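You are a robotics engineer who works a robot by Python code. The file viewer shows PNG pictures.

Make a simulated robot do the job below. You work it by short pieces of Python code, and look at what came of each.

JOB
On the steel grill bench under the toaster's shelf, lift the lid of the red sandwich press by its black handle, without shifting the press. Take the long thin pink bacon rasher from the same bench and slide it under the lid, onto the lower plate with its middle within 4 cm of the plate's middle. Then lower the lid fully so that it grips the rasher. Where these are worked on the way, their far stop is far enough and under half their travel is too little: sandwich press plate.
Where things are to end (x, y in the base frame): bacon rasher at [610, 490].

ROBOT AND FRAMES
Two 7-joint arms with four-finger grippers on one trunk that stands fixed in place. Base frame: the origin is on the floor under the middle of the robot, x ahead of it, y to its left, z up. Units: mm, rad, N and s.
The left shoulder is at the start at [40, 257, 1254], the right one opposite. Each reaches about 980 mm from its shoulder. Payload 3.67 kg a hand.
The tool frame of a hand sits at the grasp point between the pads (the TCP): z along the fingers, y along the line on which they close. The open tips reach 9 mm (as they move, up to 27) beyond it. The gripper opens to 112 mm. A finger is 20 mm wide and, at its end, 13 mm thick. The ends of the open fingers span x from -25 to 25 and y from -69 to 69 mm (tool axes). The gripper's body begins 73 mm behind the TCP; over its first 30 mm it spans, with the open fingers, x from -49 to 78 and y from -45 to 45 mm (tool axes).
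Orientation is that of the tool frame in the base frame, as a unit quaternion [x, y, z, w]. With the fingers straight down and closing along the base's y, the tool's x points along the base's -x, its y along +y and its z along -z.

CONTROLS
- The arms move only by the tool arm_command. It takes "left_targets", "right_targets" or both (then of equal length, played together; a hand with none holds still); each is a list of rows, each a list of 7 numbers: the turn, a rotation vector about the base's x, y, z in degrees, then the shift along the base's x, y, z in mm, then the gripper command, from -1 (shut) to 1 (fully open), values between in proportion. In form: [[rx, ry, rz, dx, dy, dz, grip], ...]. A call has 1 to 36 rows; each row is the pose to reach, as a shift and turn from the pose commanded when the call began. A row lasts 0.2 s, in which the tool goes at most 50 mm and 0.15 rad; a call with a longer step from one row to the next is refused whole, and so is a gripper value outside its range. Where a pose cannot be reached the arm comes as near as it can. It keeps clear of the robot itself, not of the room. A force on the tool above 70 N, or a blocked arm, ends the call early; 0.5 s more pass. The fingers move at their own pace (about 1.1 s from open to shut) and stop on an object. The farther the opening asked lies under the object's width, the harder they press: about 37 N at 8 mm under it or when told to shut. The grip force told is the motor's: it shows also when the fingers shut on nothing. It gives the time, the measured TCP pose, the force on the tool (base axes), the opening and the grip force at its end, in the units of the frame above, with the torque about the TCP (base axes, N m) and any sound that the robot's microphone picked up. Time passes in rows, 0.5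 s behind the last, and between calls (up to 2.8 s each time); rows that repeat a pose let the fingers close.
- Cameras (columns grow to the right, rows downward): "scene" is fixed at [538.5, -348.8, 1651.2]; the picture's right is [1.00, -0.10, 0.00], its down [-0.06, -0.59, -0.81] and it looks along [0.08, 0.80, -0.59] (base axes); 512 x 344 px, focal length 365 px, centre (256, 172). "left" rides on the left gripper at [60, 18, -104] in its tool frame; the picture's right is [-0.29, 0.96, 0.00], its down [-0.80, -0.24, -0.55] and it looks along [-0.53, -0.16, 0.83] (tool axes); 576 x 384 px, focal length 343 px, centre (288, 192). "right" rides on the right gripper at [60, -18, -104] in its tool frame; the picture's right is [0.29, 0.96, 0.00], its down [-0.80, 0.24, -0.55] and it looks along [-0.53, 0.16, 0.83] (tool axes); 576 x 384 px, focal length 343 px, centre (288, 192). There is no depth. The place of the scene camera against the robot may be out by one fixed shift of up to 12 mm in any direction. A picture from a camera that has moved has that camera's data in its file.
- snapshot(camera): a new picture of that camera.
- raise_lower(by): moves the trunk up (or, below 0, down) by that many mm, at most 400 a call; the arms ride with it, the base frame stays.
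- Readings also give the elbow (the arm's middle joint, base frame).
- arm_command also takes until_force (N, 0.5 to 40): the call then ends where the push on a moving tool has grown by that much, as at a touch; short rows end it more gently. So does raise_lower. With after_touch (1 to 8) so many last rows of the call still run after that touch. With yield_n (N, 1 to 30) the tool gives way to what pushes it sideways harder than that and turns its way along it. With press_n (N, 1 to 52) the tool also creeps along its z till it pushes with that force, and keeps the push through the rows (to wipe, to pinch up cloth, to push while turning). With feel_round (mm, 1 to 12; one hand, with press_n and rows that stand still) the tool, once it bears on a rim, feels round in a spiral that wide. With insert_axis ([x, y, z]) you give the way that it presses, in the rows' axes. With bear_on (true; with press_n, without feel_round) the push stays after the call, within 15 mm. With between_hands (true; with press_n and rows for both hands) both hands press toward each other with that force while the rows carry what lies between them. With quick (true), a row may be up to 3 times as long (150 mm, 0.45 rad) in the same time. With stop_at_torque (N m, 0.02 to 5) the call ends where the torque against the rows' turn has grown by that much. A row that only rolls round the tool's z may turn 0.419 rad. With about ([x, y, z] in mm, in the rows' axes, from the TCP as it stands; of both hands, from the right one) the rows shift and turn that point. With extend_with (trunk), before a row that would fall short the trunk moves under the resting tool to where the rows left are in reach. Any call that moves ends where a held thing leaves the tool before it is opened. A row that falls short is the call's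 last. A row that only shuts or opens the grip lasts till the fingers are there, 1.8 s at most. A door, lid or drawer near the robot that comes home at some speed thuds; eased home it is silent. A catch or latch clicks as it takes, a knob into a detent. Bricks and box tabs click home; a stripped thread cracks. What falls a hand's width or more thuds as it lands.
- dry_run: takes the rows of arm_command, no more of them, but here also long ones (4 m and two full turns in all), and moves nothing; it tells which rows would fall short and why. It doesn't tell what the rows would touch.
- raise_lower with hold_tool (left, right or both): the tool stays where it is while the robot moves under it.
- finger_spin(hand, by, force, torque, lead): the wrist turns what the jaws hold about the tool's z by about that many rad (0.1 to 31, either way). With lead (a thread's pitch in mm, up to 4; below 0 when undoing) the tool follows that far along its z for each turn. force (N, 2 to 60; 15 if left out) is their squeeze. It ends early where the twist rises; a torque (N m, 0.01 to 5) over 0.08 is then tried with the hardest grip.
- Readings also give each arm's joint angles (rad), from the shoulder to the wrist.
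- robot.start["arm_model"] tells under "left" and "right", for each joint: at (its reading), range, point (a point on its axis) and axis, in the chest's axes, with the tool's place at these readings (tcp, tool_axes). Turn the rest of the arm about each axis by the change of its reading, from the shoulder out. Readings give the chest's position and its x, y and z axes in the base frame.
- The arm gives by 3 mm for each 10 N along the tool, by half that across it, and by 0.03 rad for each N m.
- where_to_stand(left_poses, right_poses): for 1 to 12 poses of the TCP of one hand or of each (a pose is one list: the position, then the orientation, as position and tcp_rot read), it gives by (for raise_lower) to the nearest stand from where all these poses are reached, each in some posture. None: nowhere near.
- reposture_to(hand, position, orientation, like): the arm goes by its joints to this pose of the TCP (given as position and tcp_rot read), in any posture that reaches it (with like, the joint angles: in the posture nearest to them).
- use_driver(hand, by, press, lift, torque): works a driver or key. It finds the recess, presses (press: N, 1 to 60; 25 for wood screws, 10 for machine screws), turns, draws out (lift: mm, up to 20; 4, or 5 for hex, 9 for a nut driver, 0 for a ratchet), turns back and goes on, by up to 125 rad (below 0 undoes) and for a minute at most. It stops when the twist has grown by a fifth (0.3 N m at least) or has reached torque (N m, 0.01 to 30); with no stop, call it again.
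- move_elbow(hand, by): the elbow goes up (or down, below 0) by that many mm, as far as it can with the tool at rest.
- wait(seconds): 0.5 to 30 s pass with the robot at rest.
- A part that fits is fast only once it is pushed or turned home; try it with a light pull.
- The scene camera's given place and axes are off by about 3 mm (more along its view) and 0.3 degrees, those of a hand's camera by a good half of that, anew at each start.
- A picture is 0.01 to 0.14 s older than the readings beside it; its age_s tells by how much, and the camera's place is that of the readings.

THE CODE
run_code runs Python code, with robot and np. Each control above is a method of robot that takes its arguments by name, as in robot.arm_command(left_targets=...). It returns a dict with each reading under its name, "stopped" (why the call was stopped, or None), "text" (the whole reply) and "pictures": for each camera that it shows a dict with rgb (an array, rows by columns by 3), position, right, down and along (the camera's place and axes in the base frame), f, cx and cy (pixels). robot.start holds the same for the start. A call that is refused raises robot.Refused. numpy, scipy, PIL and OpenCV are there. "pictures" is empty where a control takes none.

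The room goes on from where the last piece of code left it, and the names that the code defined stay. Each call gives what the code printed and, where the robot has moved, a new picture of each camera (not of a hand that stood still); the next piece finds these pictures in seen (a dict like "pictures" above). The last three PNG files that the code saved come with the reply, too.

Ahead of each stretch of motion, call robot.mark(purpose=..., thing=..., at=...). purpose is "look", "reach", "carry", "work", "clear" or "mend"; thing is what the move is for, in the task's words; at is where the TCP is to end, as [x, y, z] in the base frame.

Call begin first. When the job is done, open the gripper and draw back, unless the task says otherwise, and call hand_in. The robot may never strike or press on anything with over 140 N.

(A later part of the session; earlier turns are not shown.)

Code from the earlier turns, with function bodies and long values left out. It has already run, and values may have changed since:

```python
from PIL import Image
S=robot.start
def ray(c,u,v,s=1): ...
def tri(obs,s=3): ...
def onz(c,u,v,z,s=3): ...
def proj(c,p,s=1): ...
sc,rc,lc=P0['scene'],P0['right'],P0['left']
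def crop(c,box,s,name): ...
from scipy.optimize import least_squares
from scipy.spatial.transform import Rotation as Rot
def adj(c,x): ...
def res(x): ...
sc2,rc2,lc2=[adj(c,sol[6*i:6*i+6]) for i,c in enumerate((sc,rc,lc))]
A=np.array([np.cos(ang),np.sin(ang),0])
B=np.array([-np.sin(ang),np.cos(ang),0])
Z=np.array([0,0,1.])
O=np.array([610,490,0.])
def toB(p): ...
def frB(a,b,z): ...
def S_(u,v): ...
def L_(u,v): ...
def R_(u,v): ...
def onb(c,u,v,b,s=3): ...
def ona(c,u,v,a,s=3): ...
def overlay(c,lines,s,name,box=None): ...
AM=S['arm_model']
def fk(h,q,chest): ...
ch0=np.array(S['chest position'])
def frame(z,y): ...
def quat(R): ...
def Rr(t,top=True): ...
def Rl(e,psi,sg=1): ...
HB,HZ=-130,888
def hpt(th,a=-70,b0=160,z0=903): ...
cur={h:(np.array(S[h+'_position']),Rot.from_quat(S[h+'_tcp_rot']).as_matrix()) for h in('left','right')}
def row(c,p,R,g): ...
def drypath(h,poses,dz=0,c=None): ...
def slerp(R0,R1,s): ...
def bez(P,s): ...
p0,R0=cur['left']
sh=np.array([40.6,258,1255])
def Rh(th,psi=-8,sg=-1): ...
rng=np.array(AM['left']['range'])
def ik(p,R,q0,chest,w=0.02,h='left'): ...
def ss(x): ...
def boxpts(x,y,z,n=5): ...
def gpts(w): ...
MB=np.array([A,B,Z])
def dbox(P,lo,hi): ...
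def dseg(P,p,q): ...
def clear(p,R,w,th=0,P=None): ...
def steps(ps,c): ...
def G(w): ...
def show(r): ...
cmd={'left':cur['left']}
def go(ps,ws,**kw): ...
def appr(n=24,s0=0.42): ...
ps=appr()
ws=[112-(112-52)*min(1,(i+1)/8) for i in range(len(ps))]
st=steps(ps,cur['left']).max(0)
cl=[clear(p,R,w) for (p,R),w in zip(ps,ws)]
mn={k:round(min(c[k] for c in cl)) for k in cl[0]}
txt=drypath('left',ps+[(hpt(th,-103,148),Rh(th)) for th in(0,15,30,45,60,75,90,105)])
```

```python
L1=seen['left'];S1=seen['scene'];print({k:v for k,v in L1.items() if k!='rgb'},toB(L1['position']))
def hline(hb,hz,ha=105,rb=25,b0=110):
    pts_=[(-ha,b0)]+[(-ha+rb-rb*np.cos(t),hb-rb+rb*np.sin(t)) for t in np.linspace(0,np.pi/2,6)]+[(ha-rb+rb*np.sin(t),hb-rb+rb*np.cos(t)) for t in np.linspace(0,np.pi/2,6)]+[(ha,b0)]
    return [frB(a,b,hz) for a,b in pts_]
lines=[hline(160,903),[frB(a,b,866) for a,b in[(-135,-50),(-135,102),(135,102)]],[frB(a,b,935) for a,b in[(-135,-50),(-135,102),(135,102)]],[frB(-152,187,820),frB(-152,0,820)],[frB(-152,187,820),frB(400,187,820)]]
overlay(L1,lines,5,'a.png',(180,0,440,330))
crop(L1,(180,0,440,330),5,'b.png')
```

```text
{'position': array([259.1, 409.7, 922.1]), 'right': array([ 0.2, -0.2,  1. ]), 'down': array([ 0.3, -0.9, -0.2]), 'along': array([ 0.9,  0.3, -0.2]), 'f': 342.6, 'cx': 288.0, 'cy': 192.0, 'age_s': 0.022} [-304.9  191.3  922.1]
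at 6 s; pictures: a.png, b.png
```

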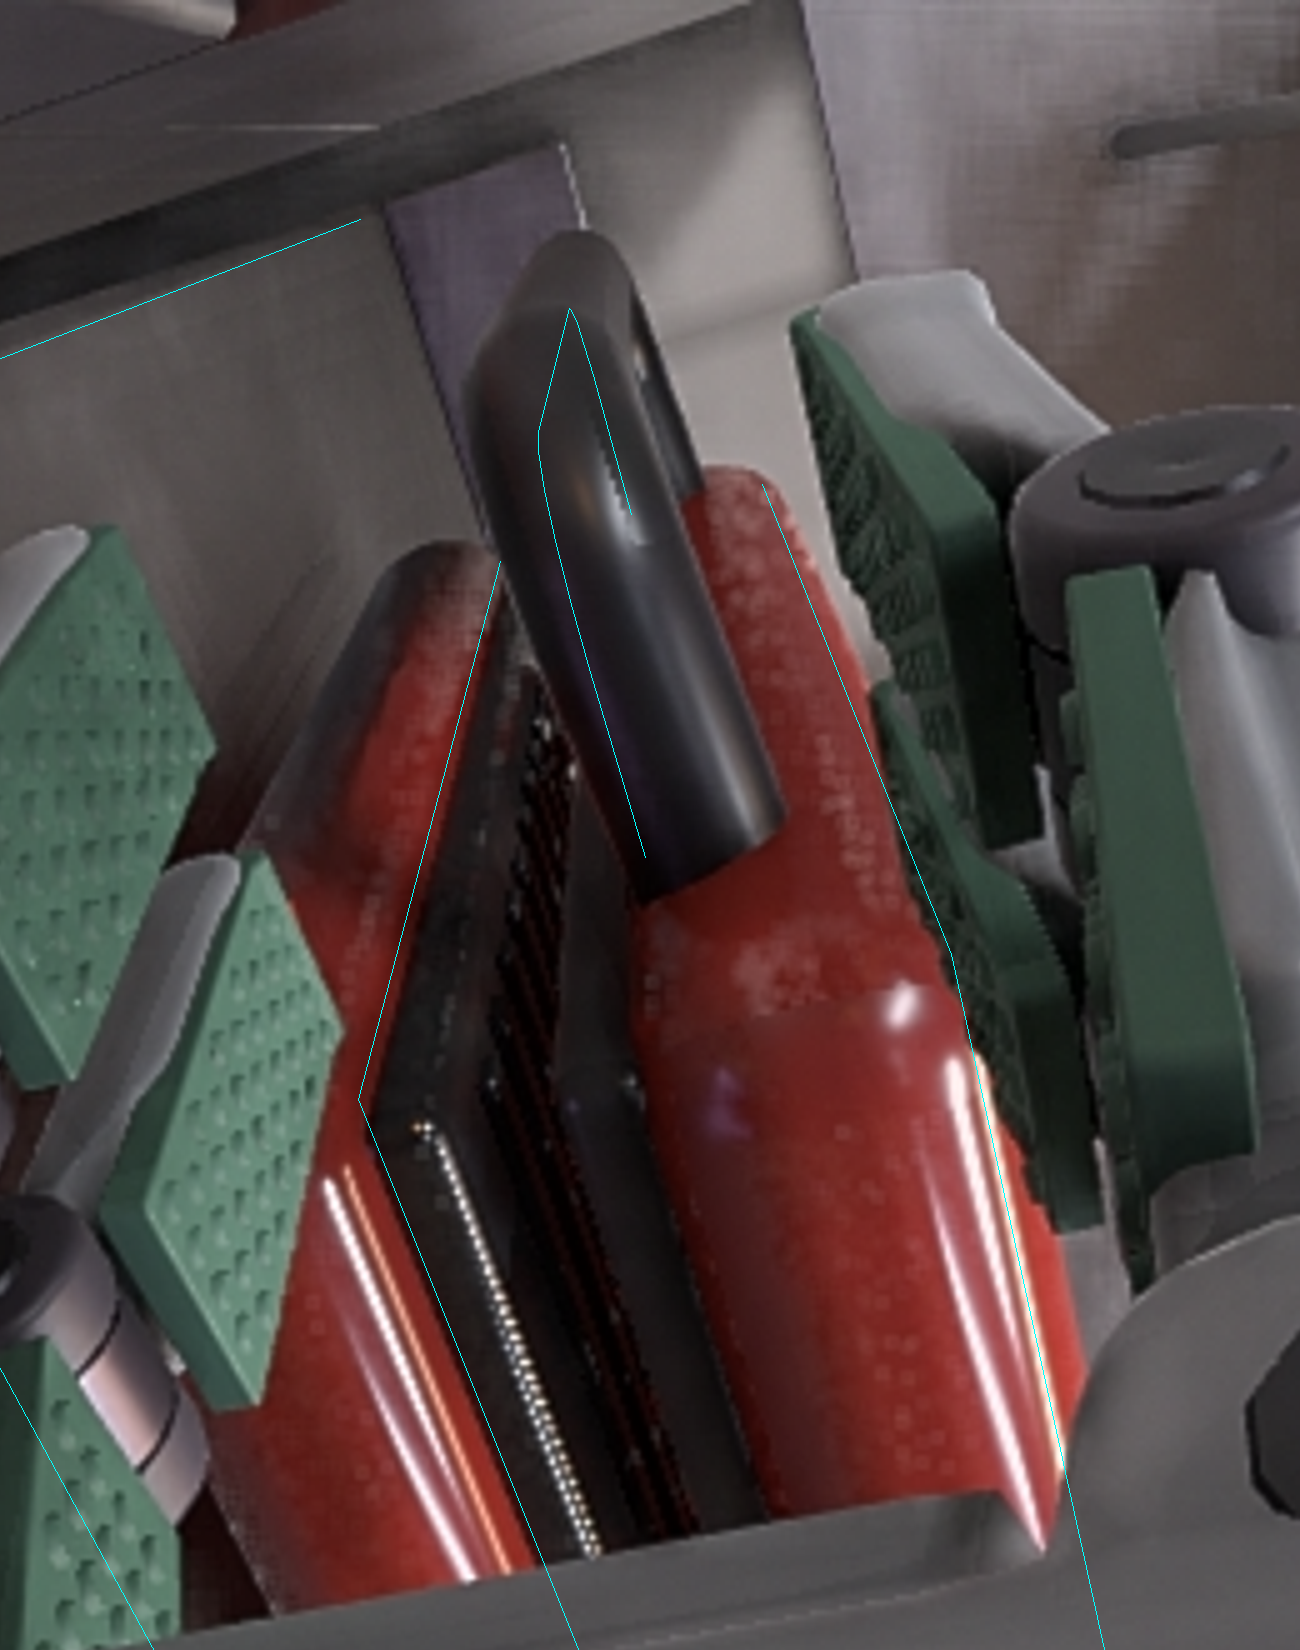

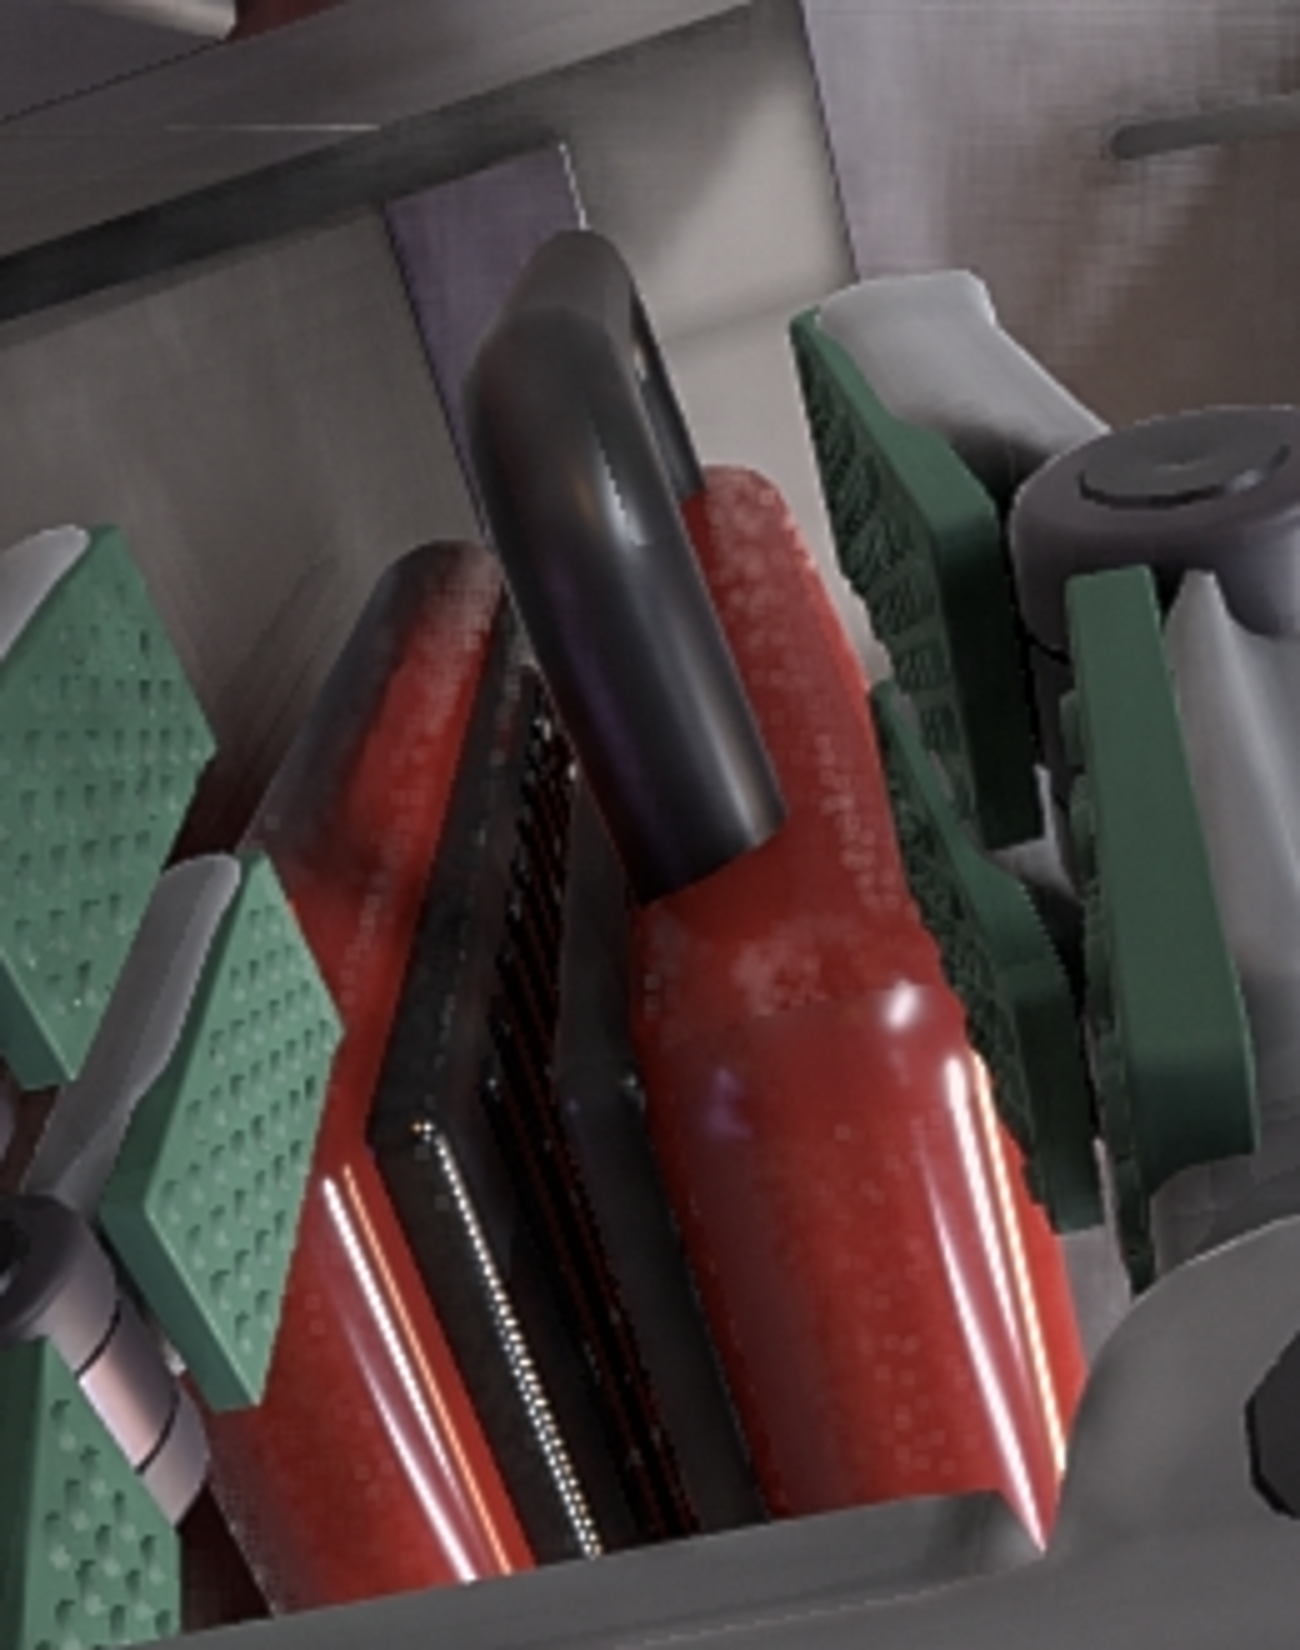

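```python
sil=[(L1,180+u/5,v/5) for u,v in[(645,900),(560,730),(500,560),(470,420),(785,815),(720,650),(660,480),(580,230),(510,310),(700,490)]]
sil+=[(lc2,280+u/6,30+v/6) for u,v in[(635,325),(700,215),(770,150),(850,128),(920,140),(975,180),(708,365),(760,280),(800,235),(850,225),(975,303)]]
sil+=[(rc2,370+u/6,70+v/6) for u,v in[(1043,283),(1110,250),(1170,230),(1230,245),(1055,352),(1130,318),(1172,310),(1185,450),(1205,680),(1205,760),(1180,795),(1115,818),(1125,872),(1200,845),(1234,825)]]
sil+=[(sc2,170+u/8,145+v/8) for u,v in[(170,440),(185,405),(350,285),(490,195),(540,182),(605,203),(225,440),(380,325),(510,232),(200,480)]]
def curve(x):
    a1,a2,hb,hz,rz,rb,r1,r2=x
    t=np.linspace(0,np.pi/2,40)
    b=np.r_[np.linspace(100,hb-rb,50),hb-rb+rb*np.sin(t),np.full(170,hb),hb-rb+rb*np.cos(t),np.linspace(hb-rb,100,50)]
    a=np.r_[np.full(50,a1),a1+rb-rb*np.cos(t),np.linspace(a1+rb,a2-rb,170),a2-rb+rb*np.sin(t),np.full(50,a2)]
    z=hz+(rz-hz)*(hb-b)/(hb-110);rr=r1+(r2-r1)*np.clip((b-110)/(hb-110),0,1)**3
    return O+a[:,None]*A+b[:,None]*B+z[:,None]*Z,rr
def f(x):
    C,rr=curve(x);out=[]
    for c,u,v in sil:
        o,d=ray(c,u,v);q=C-o;dist=np.linalg.norm(q-np.outer(q@d,d),axis=1)-rr
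        out.append(dist.min()*(1 if c is L1 else 0.5))
    return out
s=least_squares(f,[-105,105,160,904,911,25,10,11],loss='soft_l1');hx=s.x
print(hx,np.array(s.fun))
for nm,(u,v) in {'lower plate top corner':(425,1128),'lower plate bottom corner':(372,1135),'rib corner':(492,1082),'upper plate low corner':(570,1105),'upper plate up':(640,1085),'lid top':(960,990)}.items():
    print(nm,ona(L1,180+u/5,v/5,-135,1))
```

```text
[-104.6  103.6  162.7  904.8  910.3   25.     9.5   10.2] [-0.1  1.2  0.  -0.8  1.4  1.1 -7.6  2.  -0.5  0.1 -0.4  0.1  0.2  0.3
  0.9  0.6  0.5  0.1 -0.  -0.3 -0.2  0.1  0.1  0.6 -0.  -0.3 -0.1  0.1
  0.5  0.6 -0.1 -1.3 -0.4 -0.9 -0.2 -0.4 -0.6 -1.5 -0.6 -0.9  0.2 -0.2
 -0.4  0.8 -0.3 -0.2]
lower plate top corner [-135.    96.3  872.3]
lower plate bottom corner [-135.    97.1  866. ]
rib corner [-135.   100.1  881.7]
upper plate low corner [-135.    94.8  889.4]
upper plate up [-135.    95.2  897.9]
lid top [-135.    97.5  935. ]
at 6 s; pictures: none, as the robot has not moved
```

```python
g0=frB(-97,149,906.3);Rg=Rh(-6)
pa,Ra=cmd['left']
fr=[0.15,0.38,0.62,0.82,0.95,1.0]
ps=[(pa+(g0-pa)*np.array([f,f,min(1,f*2)])+B*4*np.sin(np.pi*f),slerp(Ra,Rg,min(1,f*1.6))) for f in fr]
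print([round(clear(p,R,48)['lid']) for p,R in ps],[round(clear(p,R,48)['next']) for p,R in ps])
ps+=[ps[-1]]*2
robot.mark(purpose='reach',thing='black handle of the sandwich press',at=g0.round().tolist())
r=go(ps,[50,48,46,44,42,40,17,17])
```

```text
[15, 13, 10, 7, 4, 3] [41, 27, 11, 10, 10, 10]
stopped: None
t: 8.2
left_position: [434.9, 526.0, 906.8]
left_tcp_rot: [0.191, 0.687, 0.652, 0.258]
left_ft_force: [-0.1, 0.0, -0.6]
left_mean force: [0.32, 0.05, -0.43]
left_ft_torque: [0.18, -0.15, 0.0]
left_grip_width: 21.6
left_grasp_force: 22.0
left_joint angles: [0.106, 1.297, -0.983, 2.077, -0.63, -1.77, 0.663]
left_elbow: [71.3, 588.0, 1137.8]
right_position: [428.6, 42.9, 1344.7]
right_tcp_rot: [0.0, 1.0, -0.001, -0.001]
right_ft_force: [-0.3, -0.5, -0.2]
right_mean force: [-0.13, -0.03, 0.17]
right_ft_torque: [0.03, 0.02, 0.0]
right_grip_width: 111.9
right_grasp_force: 0.1
right_joint angles: [2.011, 0.271, -1.285, 1.571, -1.115, 1.944, -1.691]
right_elbow: [351.0, -322.1, 1411.9]
left joints allow a turn about the tool's z of: [3.665, -2.793]
trunk travel left (down, up): [-375.0, 139.0]
chest position: [4.3, 2.5, 1255.0]
chest axes: [[1.0, 0.0, -0.0037], [0.0, 1.0, -0.0019], [0.0037, 0.0019, 1.0]]
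TCP bench [-98.4 149.3 906.8] F bench [-0.1  0.1 -0.6] elbow [-311.6  450.2 1137.8]
at 8 s; pictures: scene, left
```

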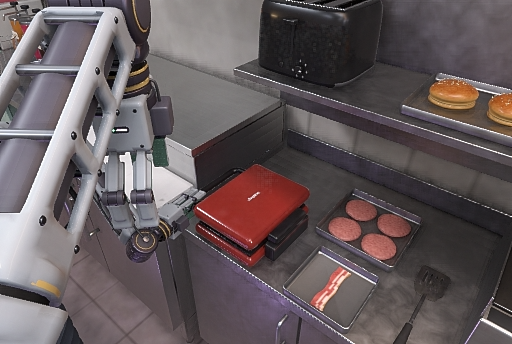

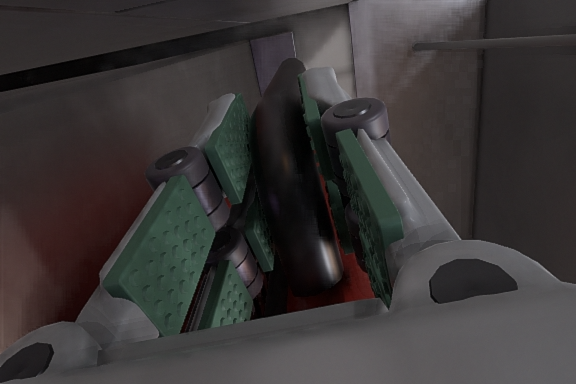

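```python
HB,HZ=-130,887
def swing(pose,dth):
    Q=Rot.from_rotvec(A*np.radians(dth)).as_matrix();h=frB(0,HB,HZ)
    return (h+Q@(pose[0]-h),Q@pose[1])
def meas(r): return (np.array(r['left_position']),Rot.from_quat(r['left_tcp_rot']).as_matrix())
grip0=meas(r);gcmd0=cmd['left'];log=[r]
ps=[swing(gcmd0,t) for t in(1,3,6,10,14,18,22,26,30,33,35)]
print(drypath('left',ps,c=cmd['left']))
robot.mark(purpose='work',thing='lid of the sandwich press',at=ps[-1][0].round().tolist())
r=go(ps,17,yield_n=6);log.append(r)
m=meas(r);print('aimed',toB(ps[-1][0]),'turn',MB@np.degrees(Rot.from_matrix(m[1]@grip0[1].T).as_rotvec()),'T',(MB@np.array(r['left_ft_torque'])).round(2).tolist())
```

```text
every row is in reach
stopped: None
t: 10.9
left_position: [476.9, 484.5, 1065.3]
left_tcp_rot: [0.374, 0.574, 0.726, 0.052]
left_ft_force: [-4.2, 4.6, 1.3]
left_ft_torque: [0.04, 0.07, 0.21]
left_grip_width: 21.6
left_grasp_force: 22.1
left_joint angles: [0.316, 1.365, -0.874, 2.314, -0.522, -1.861, -0.264]
left_elbow: [90.3, 595.0, 1172.3]
right_position: [428.2, 43.1, 1344.8]
right_tcp_rot: [0.0, 1.0, -0.001, -0.001]
right_ft_force: [0.5, 0.2, 0.8]
right_ft_torque: [-0.02, 0.01, 0.0]
right_grip_width: 111.9
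right_grasp_force: 0.1
right_joint angles: [2.011, 0.271, -1.285, 1.571, -1.117, 1.944, -1.693]
right_elbow: [347.7, -322.5, 1410.1]
left joints allow a turn about the tool's z of: [2.793, -4.014]
trunk travel left (down, up): [-375.0, 139.0]
chest position: [4.4, 1.8, 1254.5]
chest axes: [[1.0, 0.0001, -0.0029], [-0.0001, 1.0, -0.0024], [0.0029, 0.0024, 1.0]]
TCP bench [ -98.    90.2 1065.3] F bench [0.3 6.2 1.3] elbow [-293.2  441.7 1172.3]
aimed [ -97.    87.5 1062.8] turn [35.3  0.5  0.7] T [0.08, 0.02, 0.21]
at 11 s; pictures: scene, left
```

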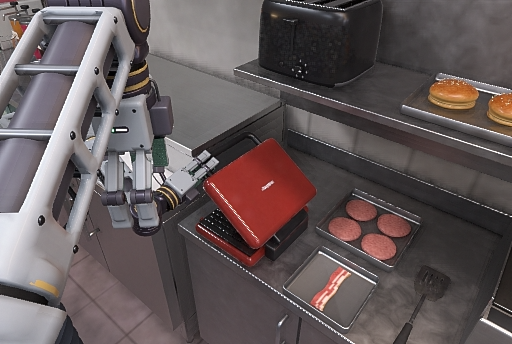

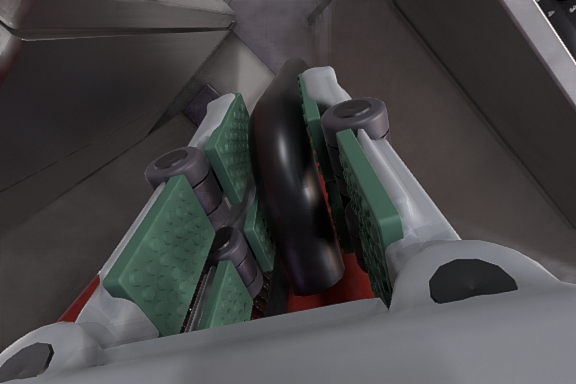

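```python
def hinge(m0,m1):
    th=(MB@Rot.from_matrix(m1[1]@m0[1].T).as_rotvec())[0];Q=np.array([[np.cos(th),-np.sin(th)],[np.sin(th),np.cos(th)]])
    return np.degrees(th),np.linalg.solve(np.eye(2)-Q,toB(m1[0])[1:]-Q@toB(m0[0])[1:])
print(hinge(grip0,m))
S2=seen['scene'];R2=robot.snapshot(camera='right')['pictures']['right']
def side(cs,box,s,name):
    ims=[Image.fromarray(c['rgb']).crop(box) for c in cs];w,h=ims[0].size
    im=Image.new('RGB',(w*s*len(cs),h*s))
    for i,x in enumerate(ims): im.paste(x.resize((w*s,h*s),Image.BICUBIC),(i*w*s,0))
    im.save(name)
side([sc,S2],(180,125,325,275),6,'a.png');side([rc,R2],(370,40,576,280),4,'b.png')
```

```text
(np.float64(35.299776066317015), array([-129.3,  893.3]))
at 11 s; pictures: a.png, b.png
```

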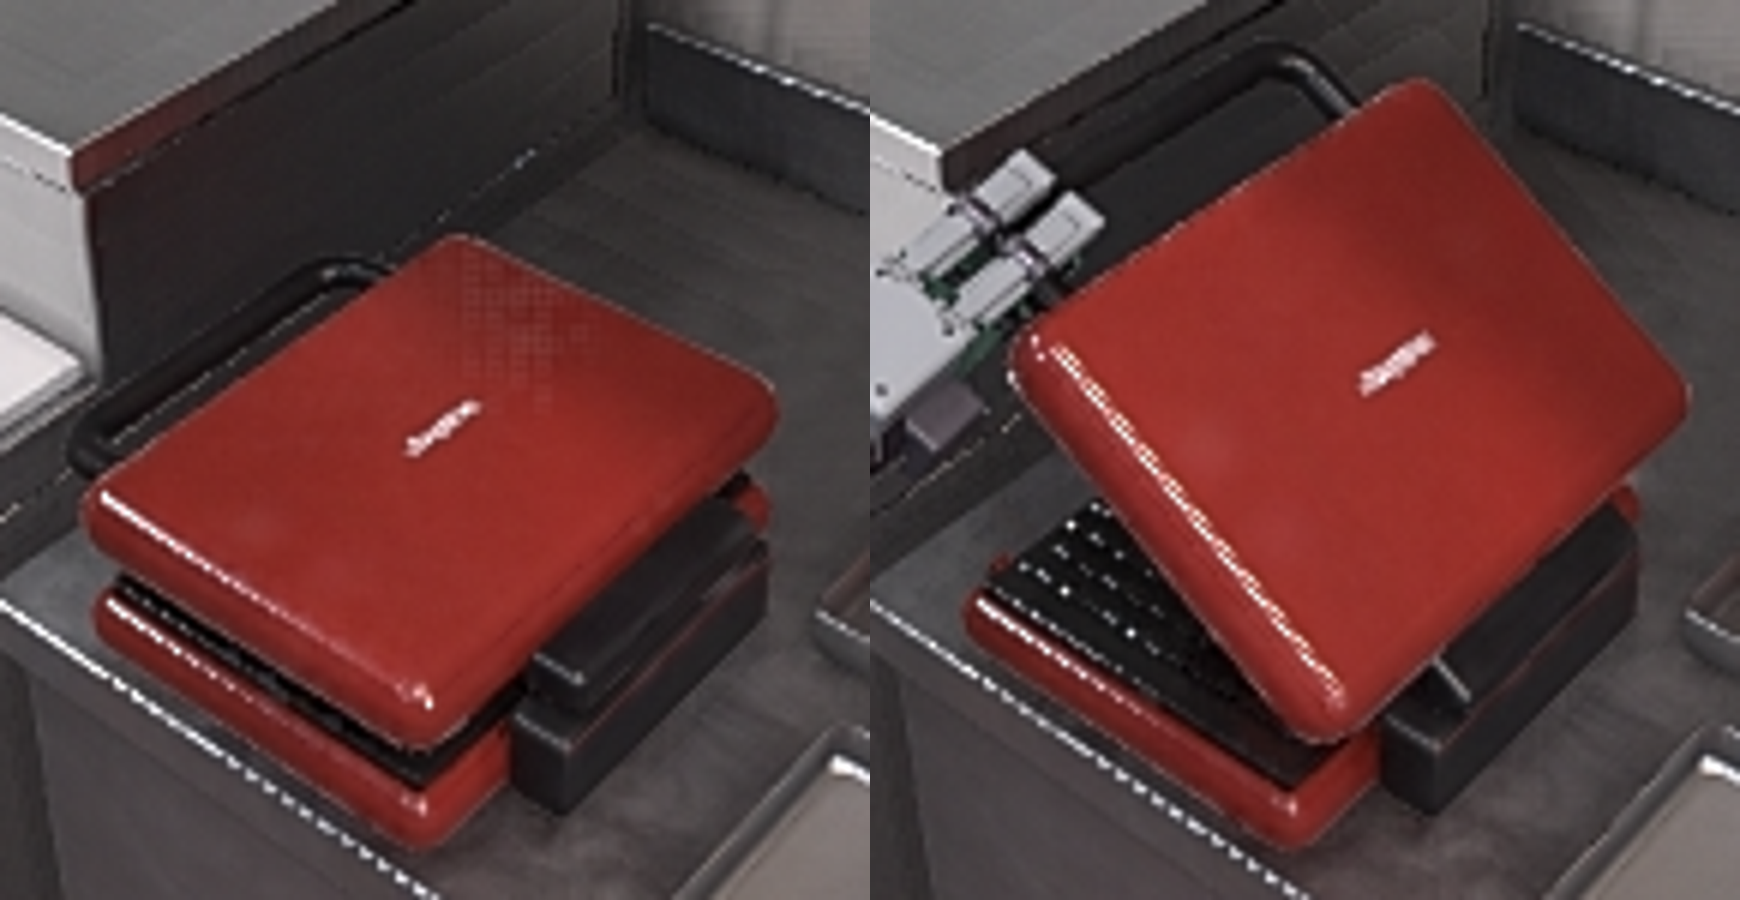

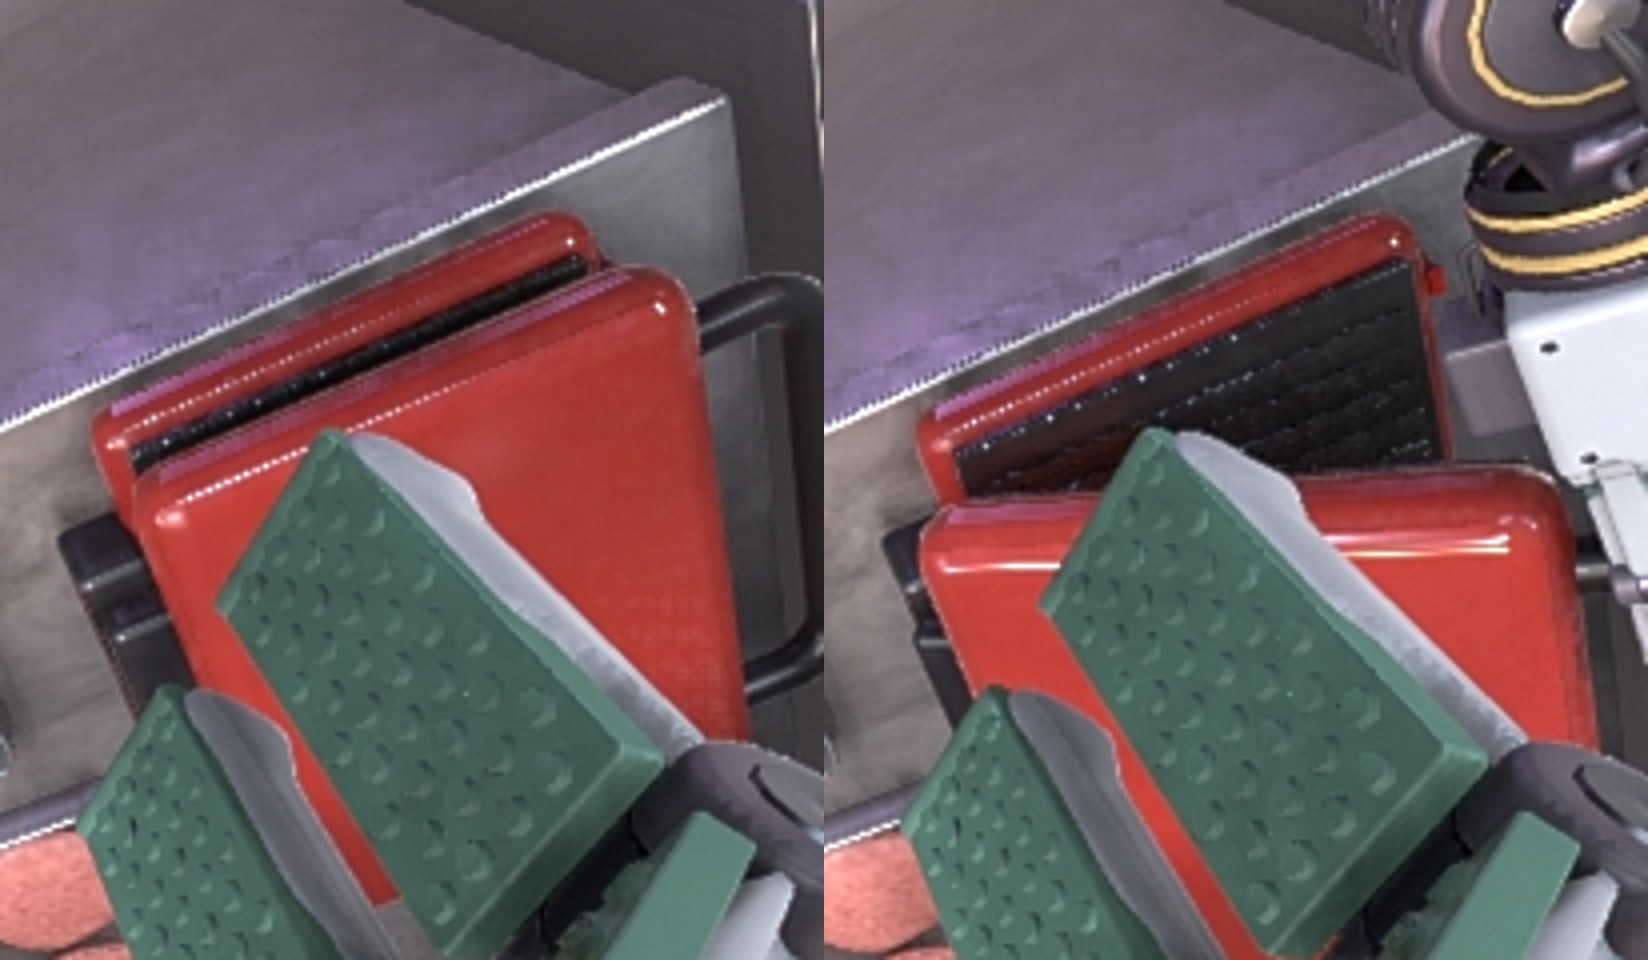

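```python
HB,HZ=-129.5,894.5
def sync(r):
    m=meas(r);F=np.array(r['left_ft_force']);cmd['left']=(m[0]-0.15*F,m[1]);return m
def rep(r):
    m=meas(r);th,h=hinge(grip0,m);d=toB(m[0])[1:]-[HB,HZ];u=d/np.linalg.norm(d);F=(MB@np.array(r.get('left_mean force',r['left_ft_force'])))
    print('lid angle',round(th,1),'hinge',h,'radius',np.linalg.norm(d).round(1),'Frad',(F[1:]@u).round(1),'Ftan',(F[1:]@[-u[1],u[0]]).round(1),'Fa',F[0].round(1),'T',(MB@np.array(r['left_ft_torque'])).round(2).tolist());return th
m=sync(r);rep(r)
ps=[swing(m,t) for t in np.linspace(0,52,36)[1:]]
print(drypath('left',ps,c=cmd['left']))
robot.mark(purpose='work',thing='lid of the sandwich press',at=ps[-1][0].round().tolist())
r=go(ps,17,yield_n=6,until_force=5);log.append(r);th=rep(r)
```

```text
lid angle 35.3 hinge [-129.3  893.3] radius 278.3 Frad 5.7 Ftan -2.8 Fa 0.3 T [0.08, 0.02, 0.21]
every row is in reach
stopped: stopped in row 20 (left hand): the force on the tool changed by as much as was asked; the commanded pose now lies on the row's line, as far along as the tool got
t: 17.0
left_position: [549.9, 410.8, 1148.8]
left_tcp_rot: [0.496, 0.446, 0.737, -0.106]
left_ft_force: [-0.8, 0.1, -4.8]
left_ft_torque: [-0.03, -0.09, -0.13]
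left_grip_width: 21.6
left_grasp_force: 22.3
left_joint angles: [0.613, 1.1, -0.906, 2.246, -0.578, -1.862, -1.077]
left_elbow: [159.3, 556.1, 1116.8]
right_position: [429.0, 42.7, 1344.6]
right_tcp_rot: [0.0, 1.0, -0.001, -0.001]
right_ft_force: [0.5, 0.2, 0.8]
right_ft_torque: [0.01, 0.02, 0.0]
right_grip_width: 111.9
right_grasp_force: 0.1
right_joint angles: [2.012, 0.269, -1.285, 1.571, -1.115, 1.944, -1.689]
right_elbow: [350.0, -319.8, 1412.4]
left joints allow a turn about the tool's z of: [2.094, -4.712]
trunk travel left (down, up): [-376.0, 137.0]
chest position: [5.2, 1.4, 1255.4]
chest axes: [[1.0, -0.0004, -0.0045], [0.0004, 1.0, -0.0017], [0.0045, 0.0016, 1.0]]
stopped in row 20 (left hand): the force on the tool changed by as much as was asked; the commanded pose now lies on the row's line, as far along as the tool got
TCP bench [ -98.5  -13.5 1148.8] F bench [-0.5  0.6 -4.8] elbow [-272.   365.4 1116.8]
lid angle 62.6 hinge [-131.2  893.9] radius 279.5 Frad -4.1 Ftan -2.6 Fa -0.5 T [-0.08, -0.04, -0.13]
at 17 s; pictures: scene, left
```

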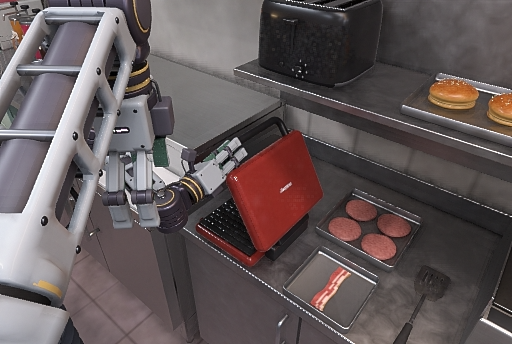

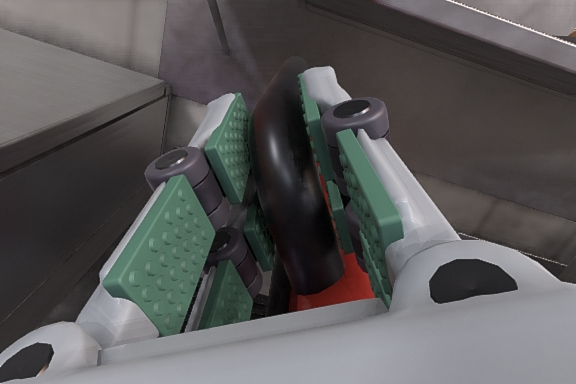

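```python
HB,HZ=-130,894
m=sync(r);u=m[0]-frB(toB(m[0])[0],HB,HZ);u/=np.linalg.norm(u)
ps=[swing((m[0]-0.8*u,m[1]),t) for t in np.arange(1,37)*1.0]
print(drypath('left',ps+[swing(m,50)][:0],c=cmd['left']))
robot.mark(purpose='work',thing='lid of the sandwich press',at=ps[-1][0].round().tolist())
r=go(ps,17,yield_n=5,until_force=6.5);log.append(r);th=rep(r)
```

```text
every row is in reach
stopped: stopped in row 4 (left hand): the force on the tool changed by as much as was asked; the commanded pose now lies on the row's line, as far along as the tool got
t: 18.3
left_position: [557.7, 403.0, 1154.5]
left_tcp_rot: [0.504, 0.434, 0.736, -0.123]
left_ft_force: [-0.7, -0.2, -0.9]
left_ft_torque: [-0.11, -0.13, -0.01]
left_grip_width: 21.6
left_grasp_force: 22.1
left_joint angles: [0.641, 1.066, -0.918, 2.225, -0.59, -1.861, -1.143]
left_elbow: [172.2, 552.2, 1112.2]
right_position: [428.6, 42.7, 1344.6]
right_tcp_rot: [0.0, 1.0, -0.001, -0.001]
right_ft_force: [0.1, 0.1, 0.2]
right_ft_torque: [0.0, 0.01, -0.03]
right_grip_width: 111.9
right_grasp_force: 0.0
right_joint angles: [2.011, 0.269, -1.285, 1.571, -1.115, 1.944, -1.689]
right_elbow: [350.0, -319.8, 1412.4]
left joints allow a turn about the tool's z of: [2.094, -4.712]
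trunk travel left (down, up): [-377.0, 137.0]
chest position: [5.7, 2.2, 1254.9]
chest axes: [[1.0, -0.0001, -0.004], [0.0001, 1.0, -0.0016], [0.004, 0.0016, 1.0]]
stopped in row 4 (left hand): the force on the tool changed by as much as was asked; the commanded pose now lies on the row's line, as far along as the tool got
TCP bench [ -98.5  -24.5 1154.5] F bench [-0.6  0.4 -0.9] elbow [-265.6  353.6 1112.2]
lid angle 65.1 hinge [-131.6  894.5] radius 281.0 Frad -0.7 Ftan -0.7 Fa -0.6 T [-0.17, -0.01, -0.01]
at 18 s; pictures: scene, left
```

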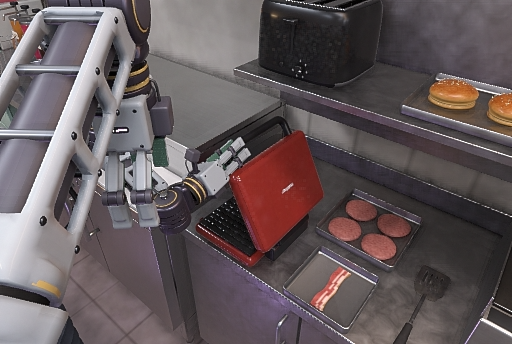

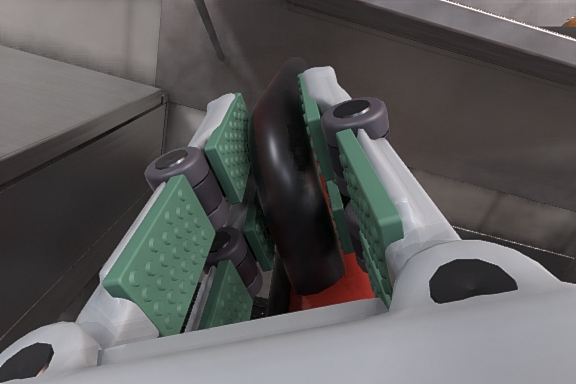

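```python
import cv2
S3=seen['scene'];R3=robot.snapshot(camera='right')['pictures']['right'];L3=seen['left']
side([sc,S3],(180,110,330,275),6,'a.png');side([rc,R3],(370,40,576,280),4,'b.png')
def shift(c0,c1,box):
    a=cv2.cvtColor(c0['rgb'],cv2.COLOR_RGB2GRAY).astype(np.float32);b=cv2.cvtColor(c1['rgb'],cv2.COLOR_RGB2GRAY).astype(np.float32)
    a=c0['rgb'][...,0].astype(np.float32)-c0['rgb'][...,1]*0.5;b=c1['rgb'][...,0].astype(np.float32)-c1['rgb'][...,1]*0.5
    x0,y0,x1,y1=box;t=a[y0:y1,x0:x1];w=b[y0-8:y1+8,x0-8:x1+8]
    t=cv2.resize(t,None,fx=8,fy=8,interpolation=cv2.INTER_CUBIC);w=cv2.resize(w,None,fx=8,fy=8,interpolation=cv2.INTER_CUBIC)
    M=cv2.matchTemplate(w.astype(np.float32),t.astype(np.float32),cv2.TM_CCOEFF_NORMED);_,mx,_,loc=cv2.minMaxLoc(M);return (loc[0]/8-8,loc[1]/8-8,round(mx,2))
bx=[(190,222,206,238),(240,258,262,272),(265,250,282,265),(305,265,355,315)]
for nm,c in(('35',S2),('63',log[2]['pictures'].get('scene')),('65',S3)):
    if c is not None: print(nm,[shift(sc,c,b) for b in bx])
print([shift(rc,R3,b) for b in[(495,85,525,102),(385,135,410,152),(290,180,345,240)]])
```

```text
35 [(0.0, 0.0, 0.95), (0.0, 0.0, 1.0), (0.0, 0.0, 0.99), (0.0, 0.0, 1.0)]
65 [(0.0, 0.0, 0.92), (0.0, -0.125, 0.97), (-0.875, 2.125, 0.83), (0.0, 0.0, 0.99)]
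[(5.0, 5.875, 0.61), (0.75, 0.125, 0.97), (0.25, 0.5, 0.99)]
at 18 s; pictures: a.png, b.png
```

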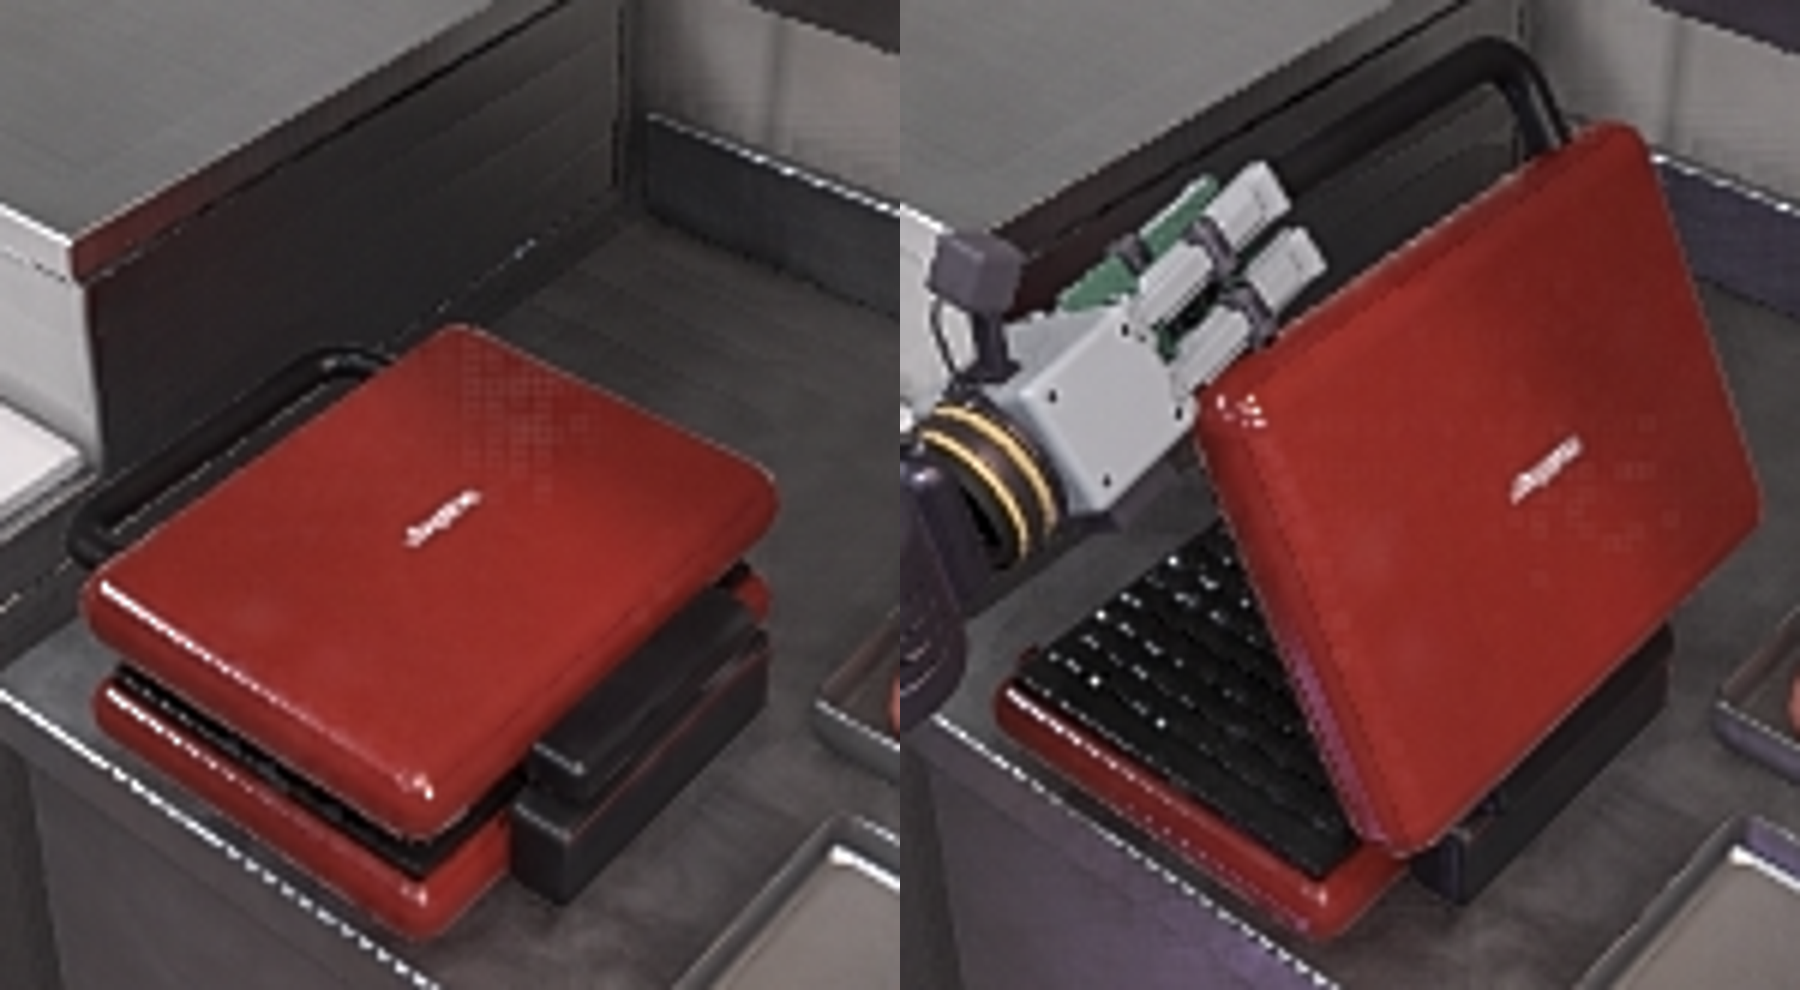

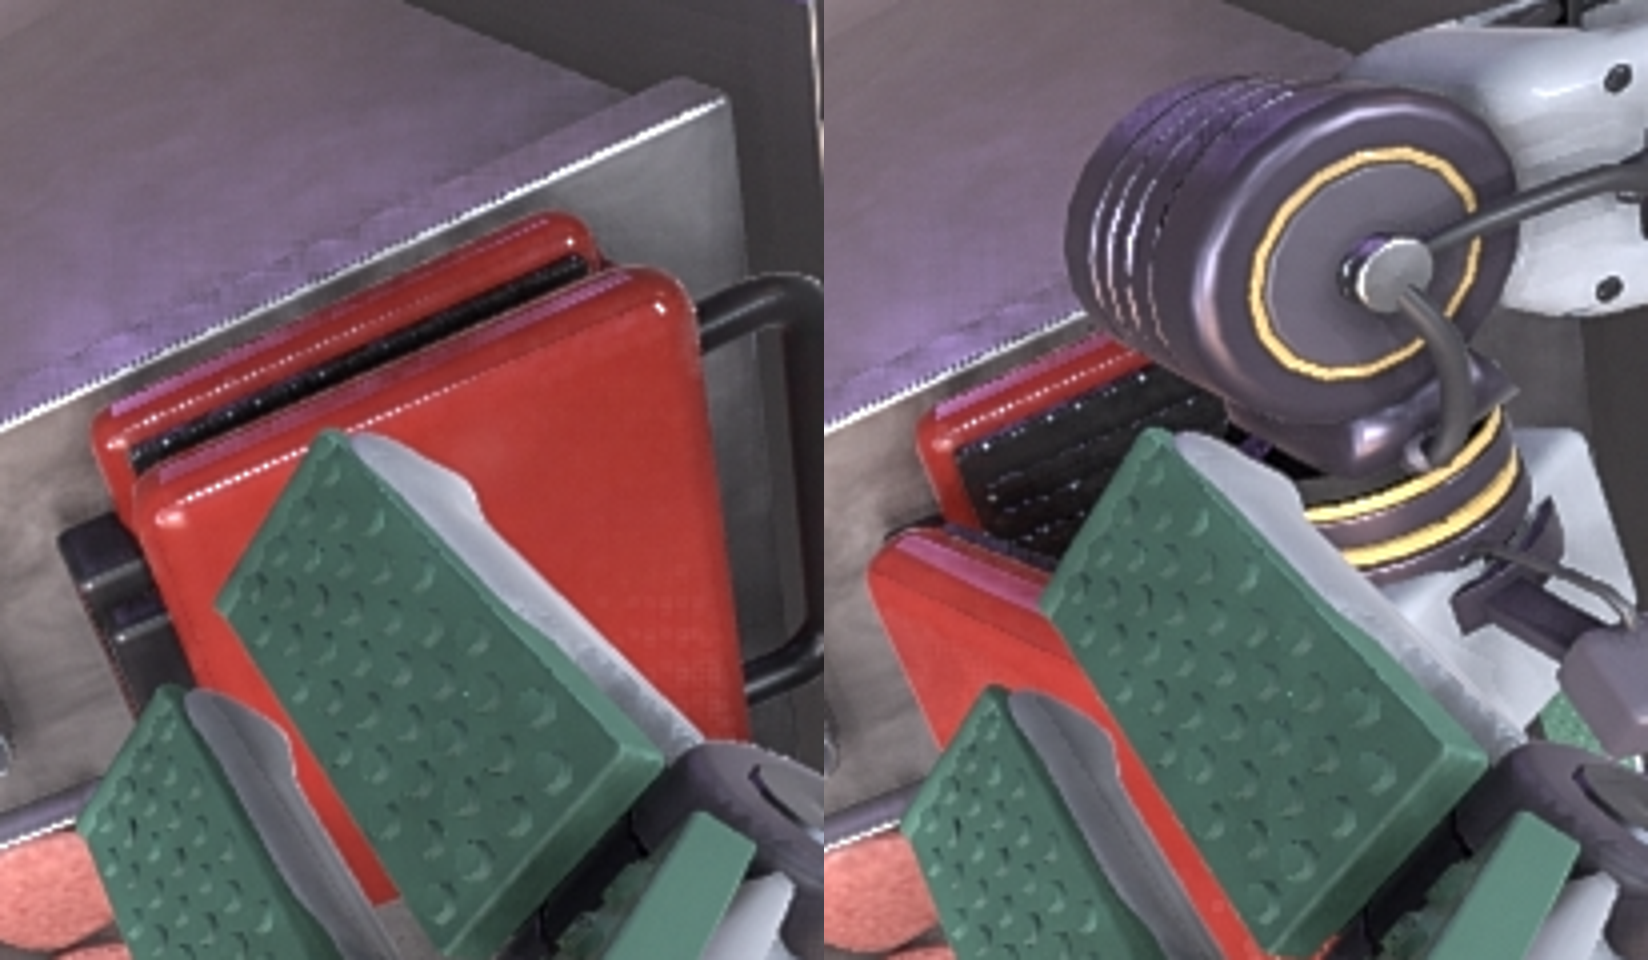

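```python
HB,HZ=-131.3,894.5
m=sync(r)
ts=np.cumsum([0.25]*5+[0.4,0.6,0.8]+[1.0]*28)
ps=[swing(m,t) for t in ts]
robot.mark(purpose='work',thing='lid of the sandwich press',at=ps[-1][0].round().tolist())
r=go(ps,17,yield_n=5,until_force=9);log.append(r);th=rep(r)
```

```text
stopped: None
t: 26.0
left_position: [663.7, 297.9, 1175.9]
left_tcp_rot: [0.601, 0.254, 0.698, -0.295]
left_ft_force: [0.0, -0.8, 2.9]
left_ft_torque: [0.12, 0.03, -0.05]
left_grip_width: 21.6
left_grasp_force: 22.1
left_joint angles: [0.93, 0.714, -1.1, 1.895, -0.637, -1.803, -1.77]
left_elbow: [276.5, 466.5, 1097.5]
right_position: [427.5, 41.7, 1346.3]
right_tcp_rot: [0.0, 1.0, -0.001, -0.001]
right_ft_force: [0.3, 0.1, -0.5]
right_ft_torque: [0.01, -0.03, -0.02]
right_grip_width: 111.9
right_grasp_force: 0.0
right_joint angles: [2.012, 0.267, -1.285, 1.571, -1.115, 1.944, -1.688]
right_elbow: [352.3, -318.8, 1412.2]
left joints allow a turn about the tool's z of: [2.094, -5.236]
trunk travel left (down, up): [-377.0, 137.0]
chest position: [5.2, -0.1, 1254.3]
chest axes: [[1.0, 0.0, -0.0044], [0.0, 1.0, -0.0005], [0.0044, 0.0005, 1.0]]
TCP bench [ -97.9 -173.8 1175.9] F bench [-0.6 -0.6  2.9] elbow [-252.4  219.2 1097.5]
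lid angle 96.1 hinge [-133.1  896.2] radius 284.6 Frad 3.0 Ftan 0.1 Fa -0.6 T [0.11, -0.06, -0.05]
at 26 s; pictures: scene, left
```

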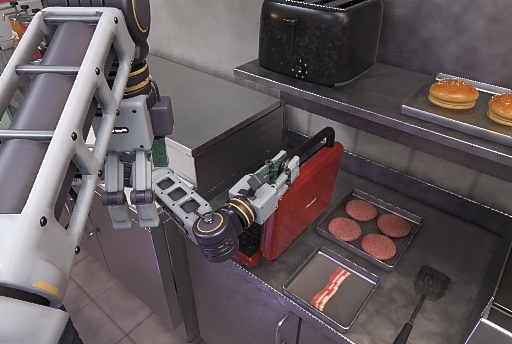

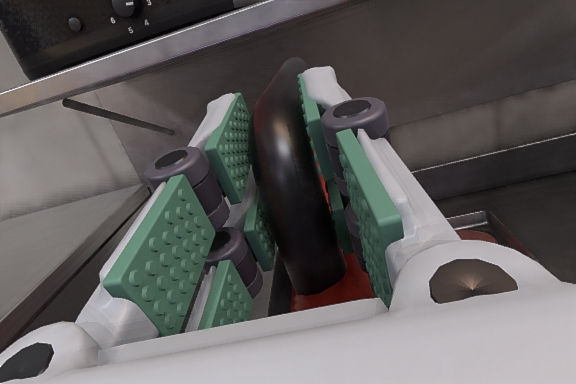

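```python
HB,HZ=-132.5,896
m=sync(r)
ts=np.cumsum([0.25,0.35,0.45,0.55]+[0.62]*32)
ps=[swing(m,t) for t in ts]
print(drypath('left',ps,c=cmd['left']))
robot.mark(purpose='work',thing='lid of the sandwich press',at=ps[16][0].round().tolist())
r=go(ps,17,yield_n=5,until_force=7.5);log.append(r);th=rep(r)
```

```text
every row is in reach
stopped: None
t: 33.7
left_position: [733.7, 227.6, 1141.3]
left_tcp_rot: [0.64, 0.139, 0.64, -0.402]
left_ft_force: [2.0, -2.2, 1.0]
left_ft_torque: [-0.51, -0.8, 0.32]
left_grip_width: 22.5
left_grasp_force: 23.5
left_joint angles: [1.035, 0.473, -1.216, 1.56, -0.637, -1.745, -2.019]
left_elbow: [325.8, 387.7, 1099.6]
right_position: [427.9, 41.6, 1346.2]
right_tcp_rot: [0.0, 1.0, -0.001, -0.001]
right_ft_force: [-0.2, -0.3, -0.8]
right_ft_torque: [0.0, -0.02, 0.01]
right_grip_width: 111.9
right_grasp_force: 0.0
right_joint angles: [2.012, 0.267, -1.283, 1.573, -1.115, 1.944, -1.686]
right_elbow: [352.3, -318.8, 1412.2]
left joints allow a turn about the tool's z of: [1.745, -5.411]
trunk travel left (down, up): [-377.0, 137.0]
chest position: [6.9, 0.6, 1254.8]
chest axes: [[1.0, 0.0, -0.0053], [0.0, 1.0, -0.0004], [0.0053, 0.0004, 1.0]]
TCP bench [ -98.1 -273.  1141.3] F bench [-0.1 -3.   1. ] elbow [-273.3  128.6 1099.6]
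lid angle 115.8 hinge [-135.4  891.6] radius 282.7 Frad 2.3 Ftan 2.1 Fa -0.1 T [-0.93, -0.21, 0.32]
at 34 s; pictures: scene, left
```

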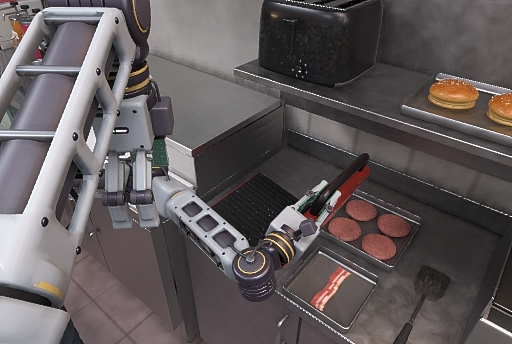

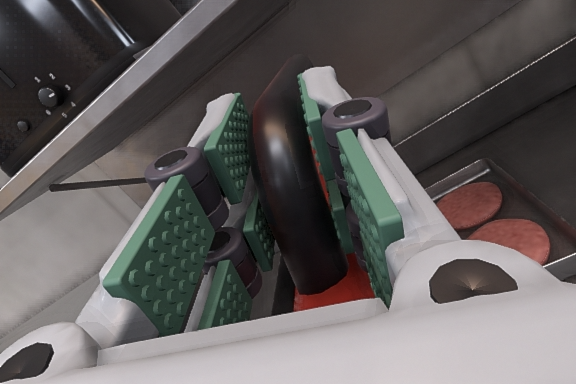

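```python
S5=seen['scene'];L5=seen['left'];R5=robot.snapshot(camera='right')['pictures']['right']
lines=[[frB(a,b,872) for a,b in[(-135,-103),(-135,97),(135,97),(135,-103),(-135,-103)]]]
for t in (110,116):
    lines.append([swing((p,np.eye(3)),t)[0] for p in curve(hx)[0][::8]])
overlay(S5,lines,7,'a.png',(180,135,400,310));overlay(R5,lines,4,'b.png',(250,40,576,330));crop(S5,(180,135,400,310),7,'c.png')
print([shift(sc,S5,b) for b in bx])
```

```text
[(-3.5, -0.875, 0.41), (-2.125, 8.0, 0.16), (4.5, 8.0, 0.63), (0.0, 0.0, 0.99)]
at 34 s; pictures: a.png, b.png, c.png
```

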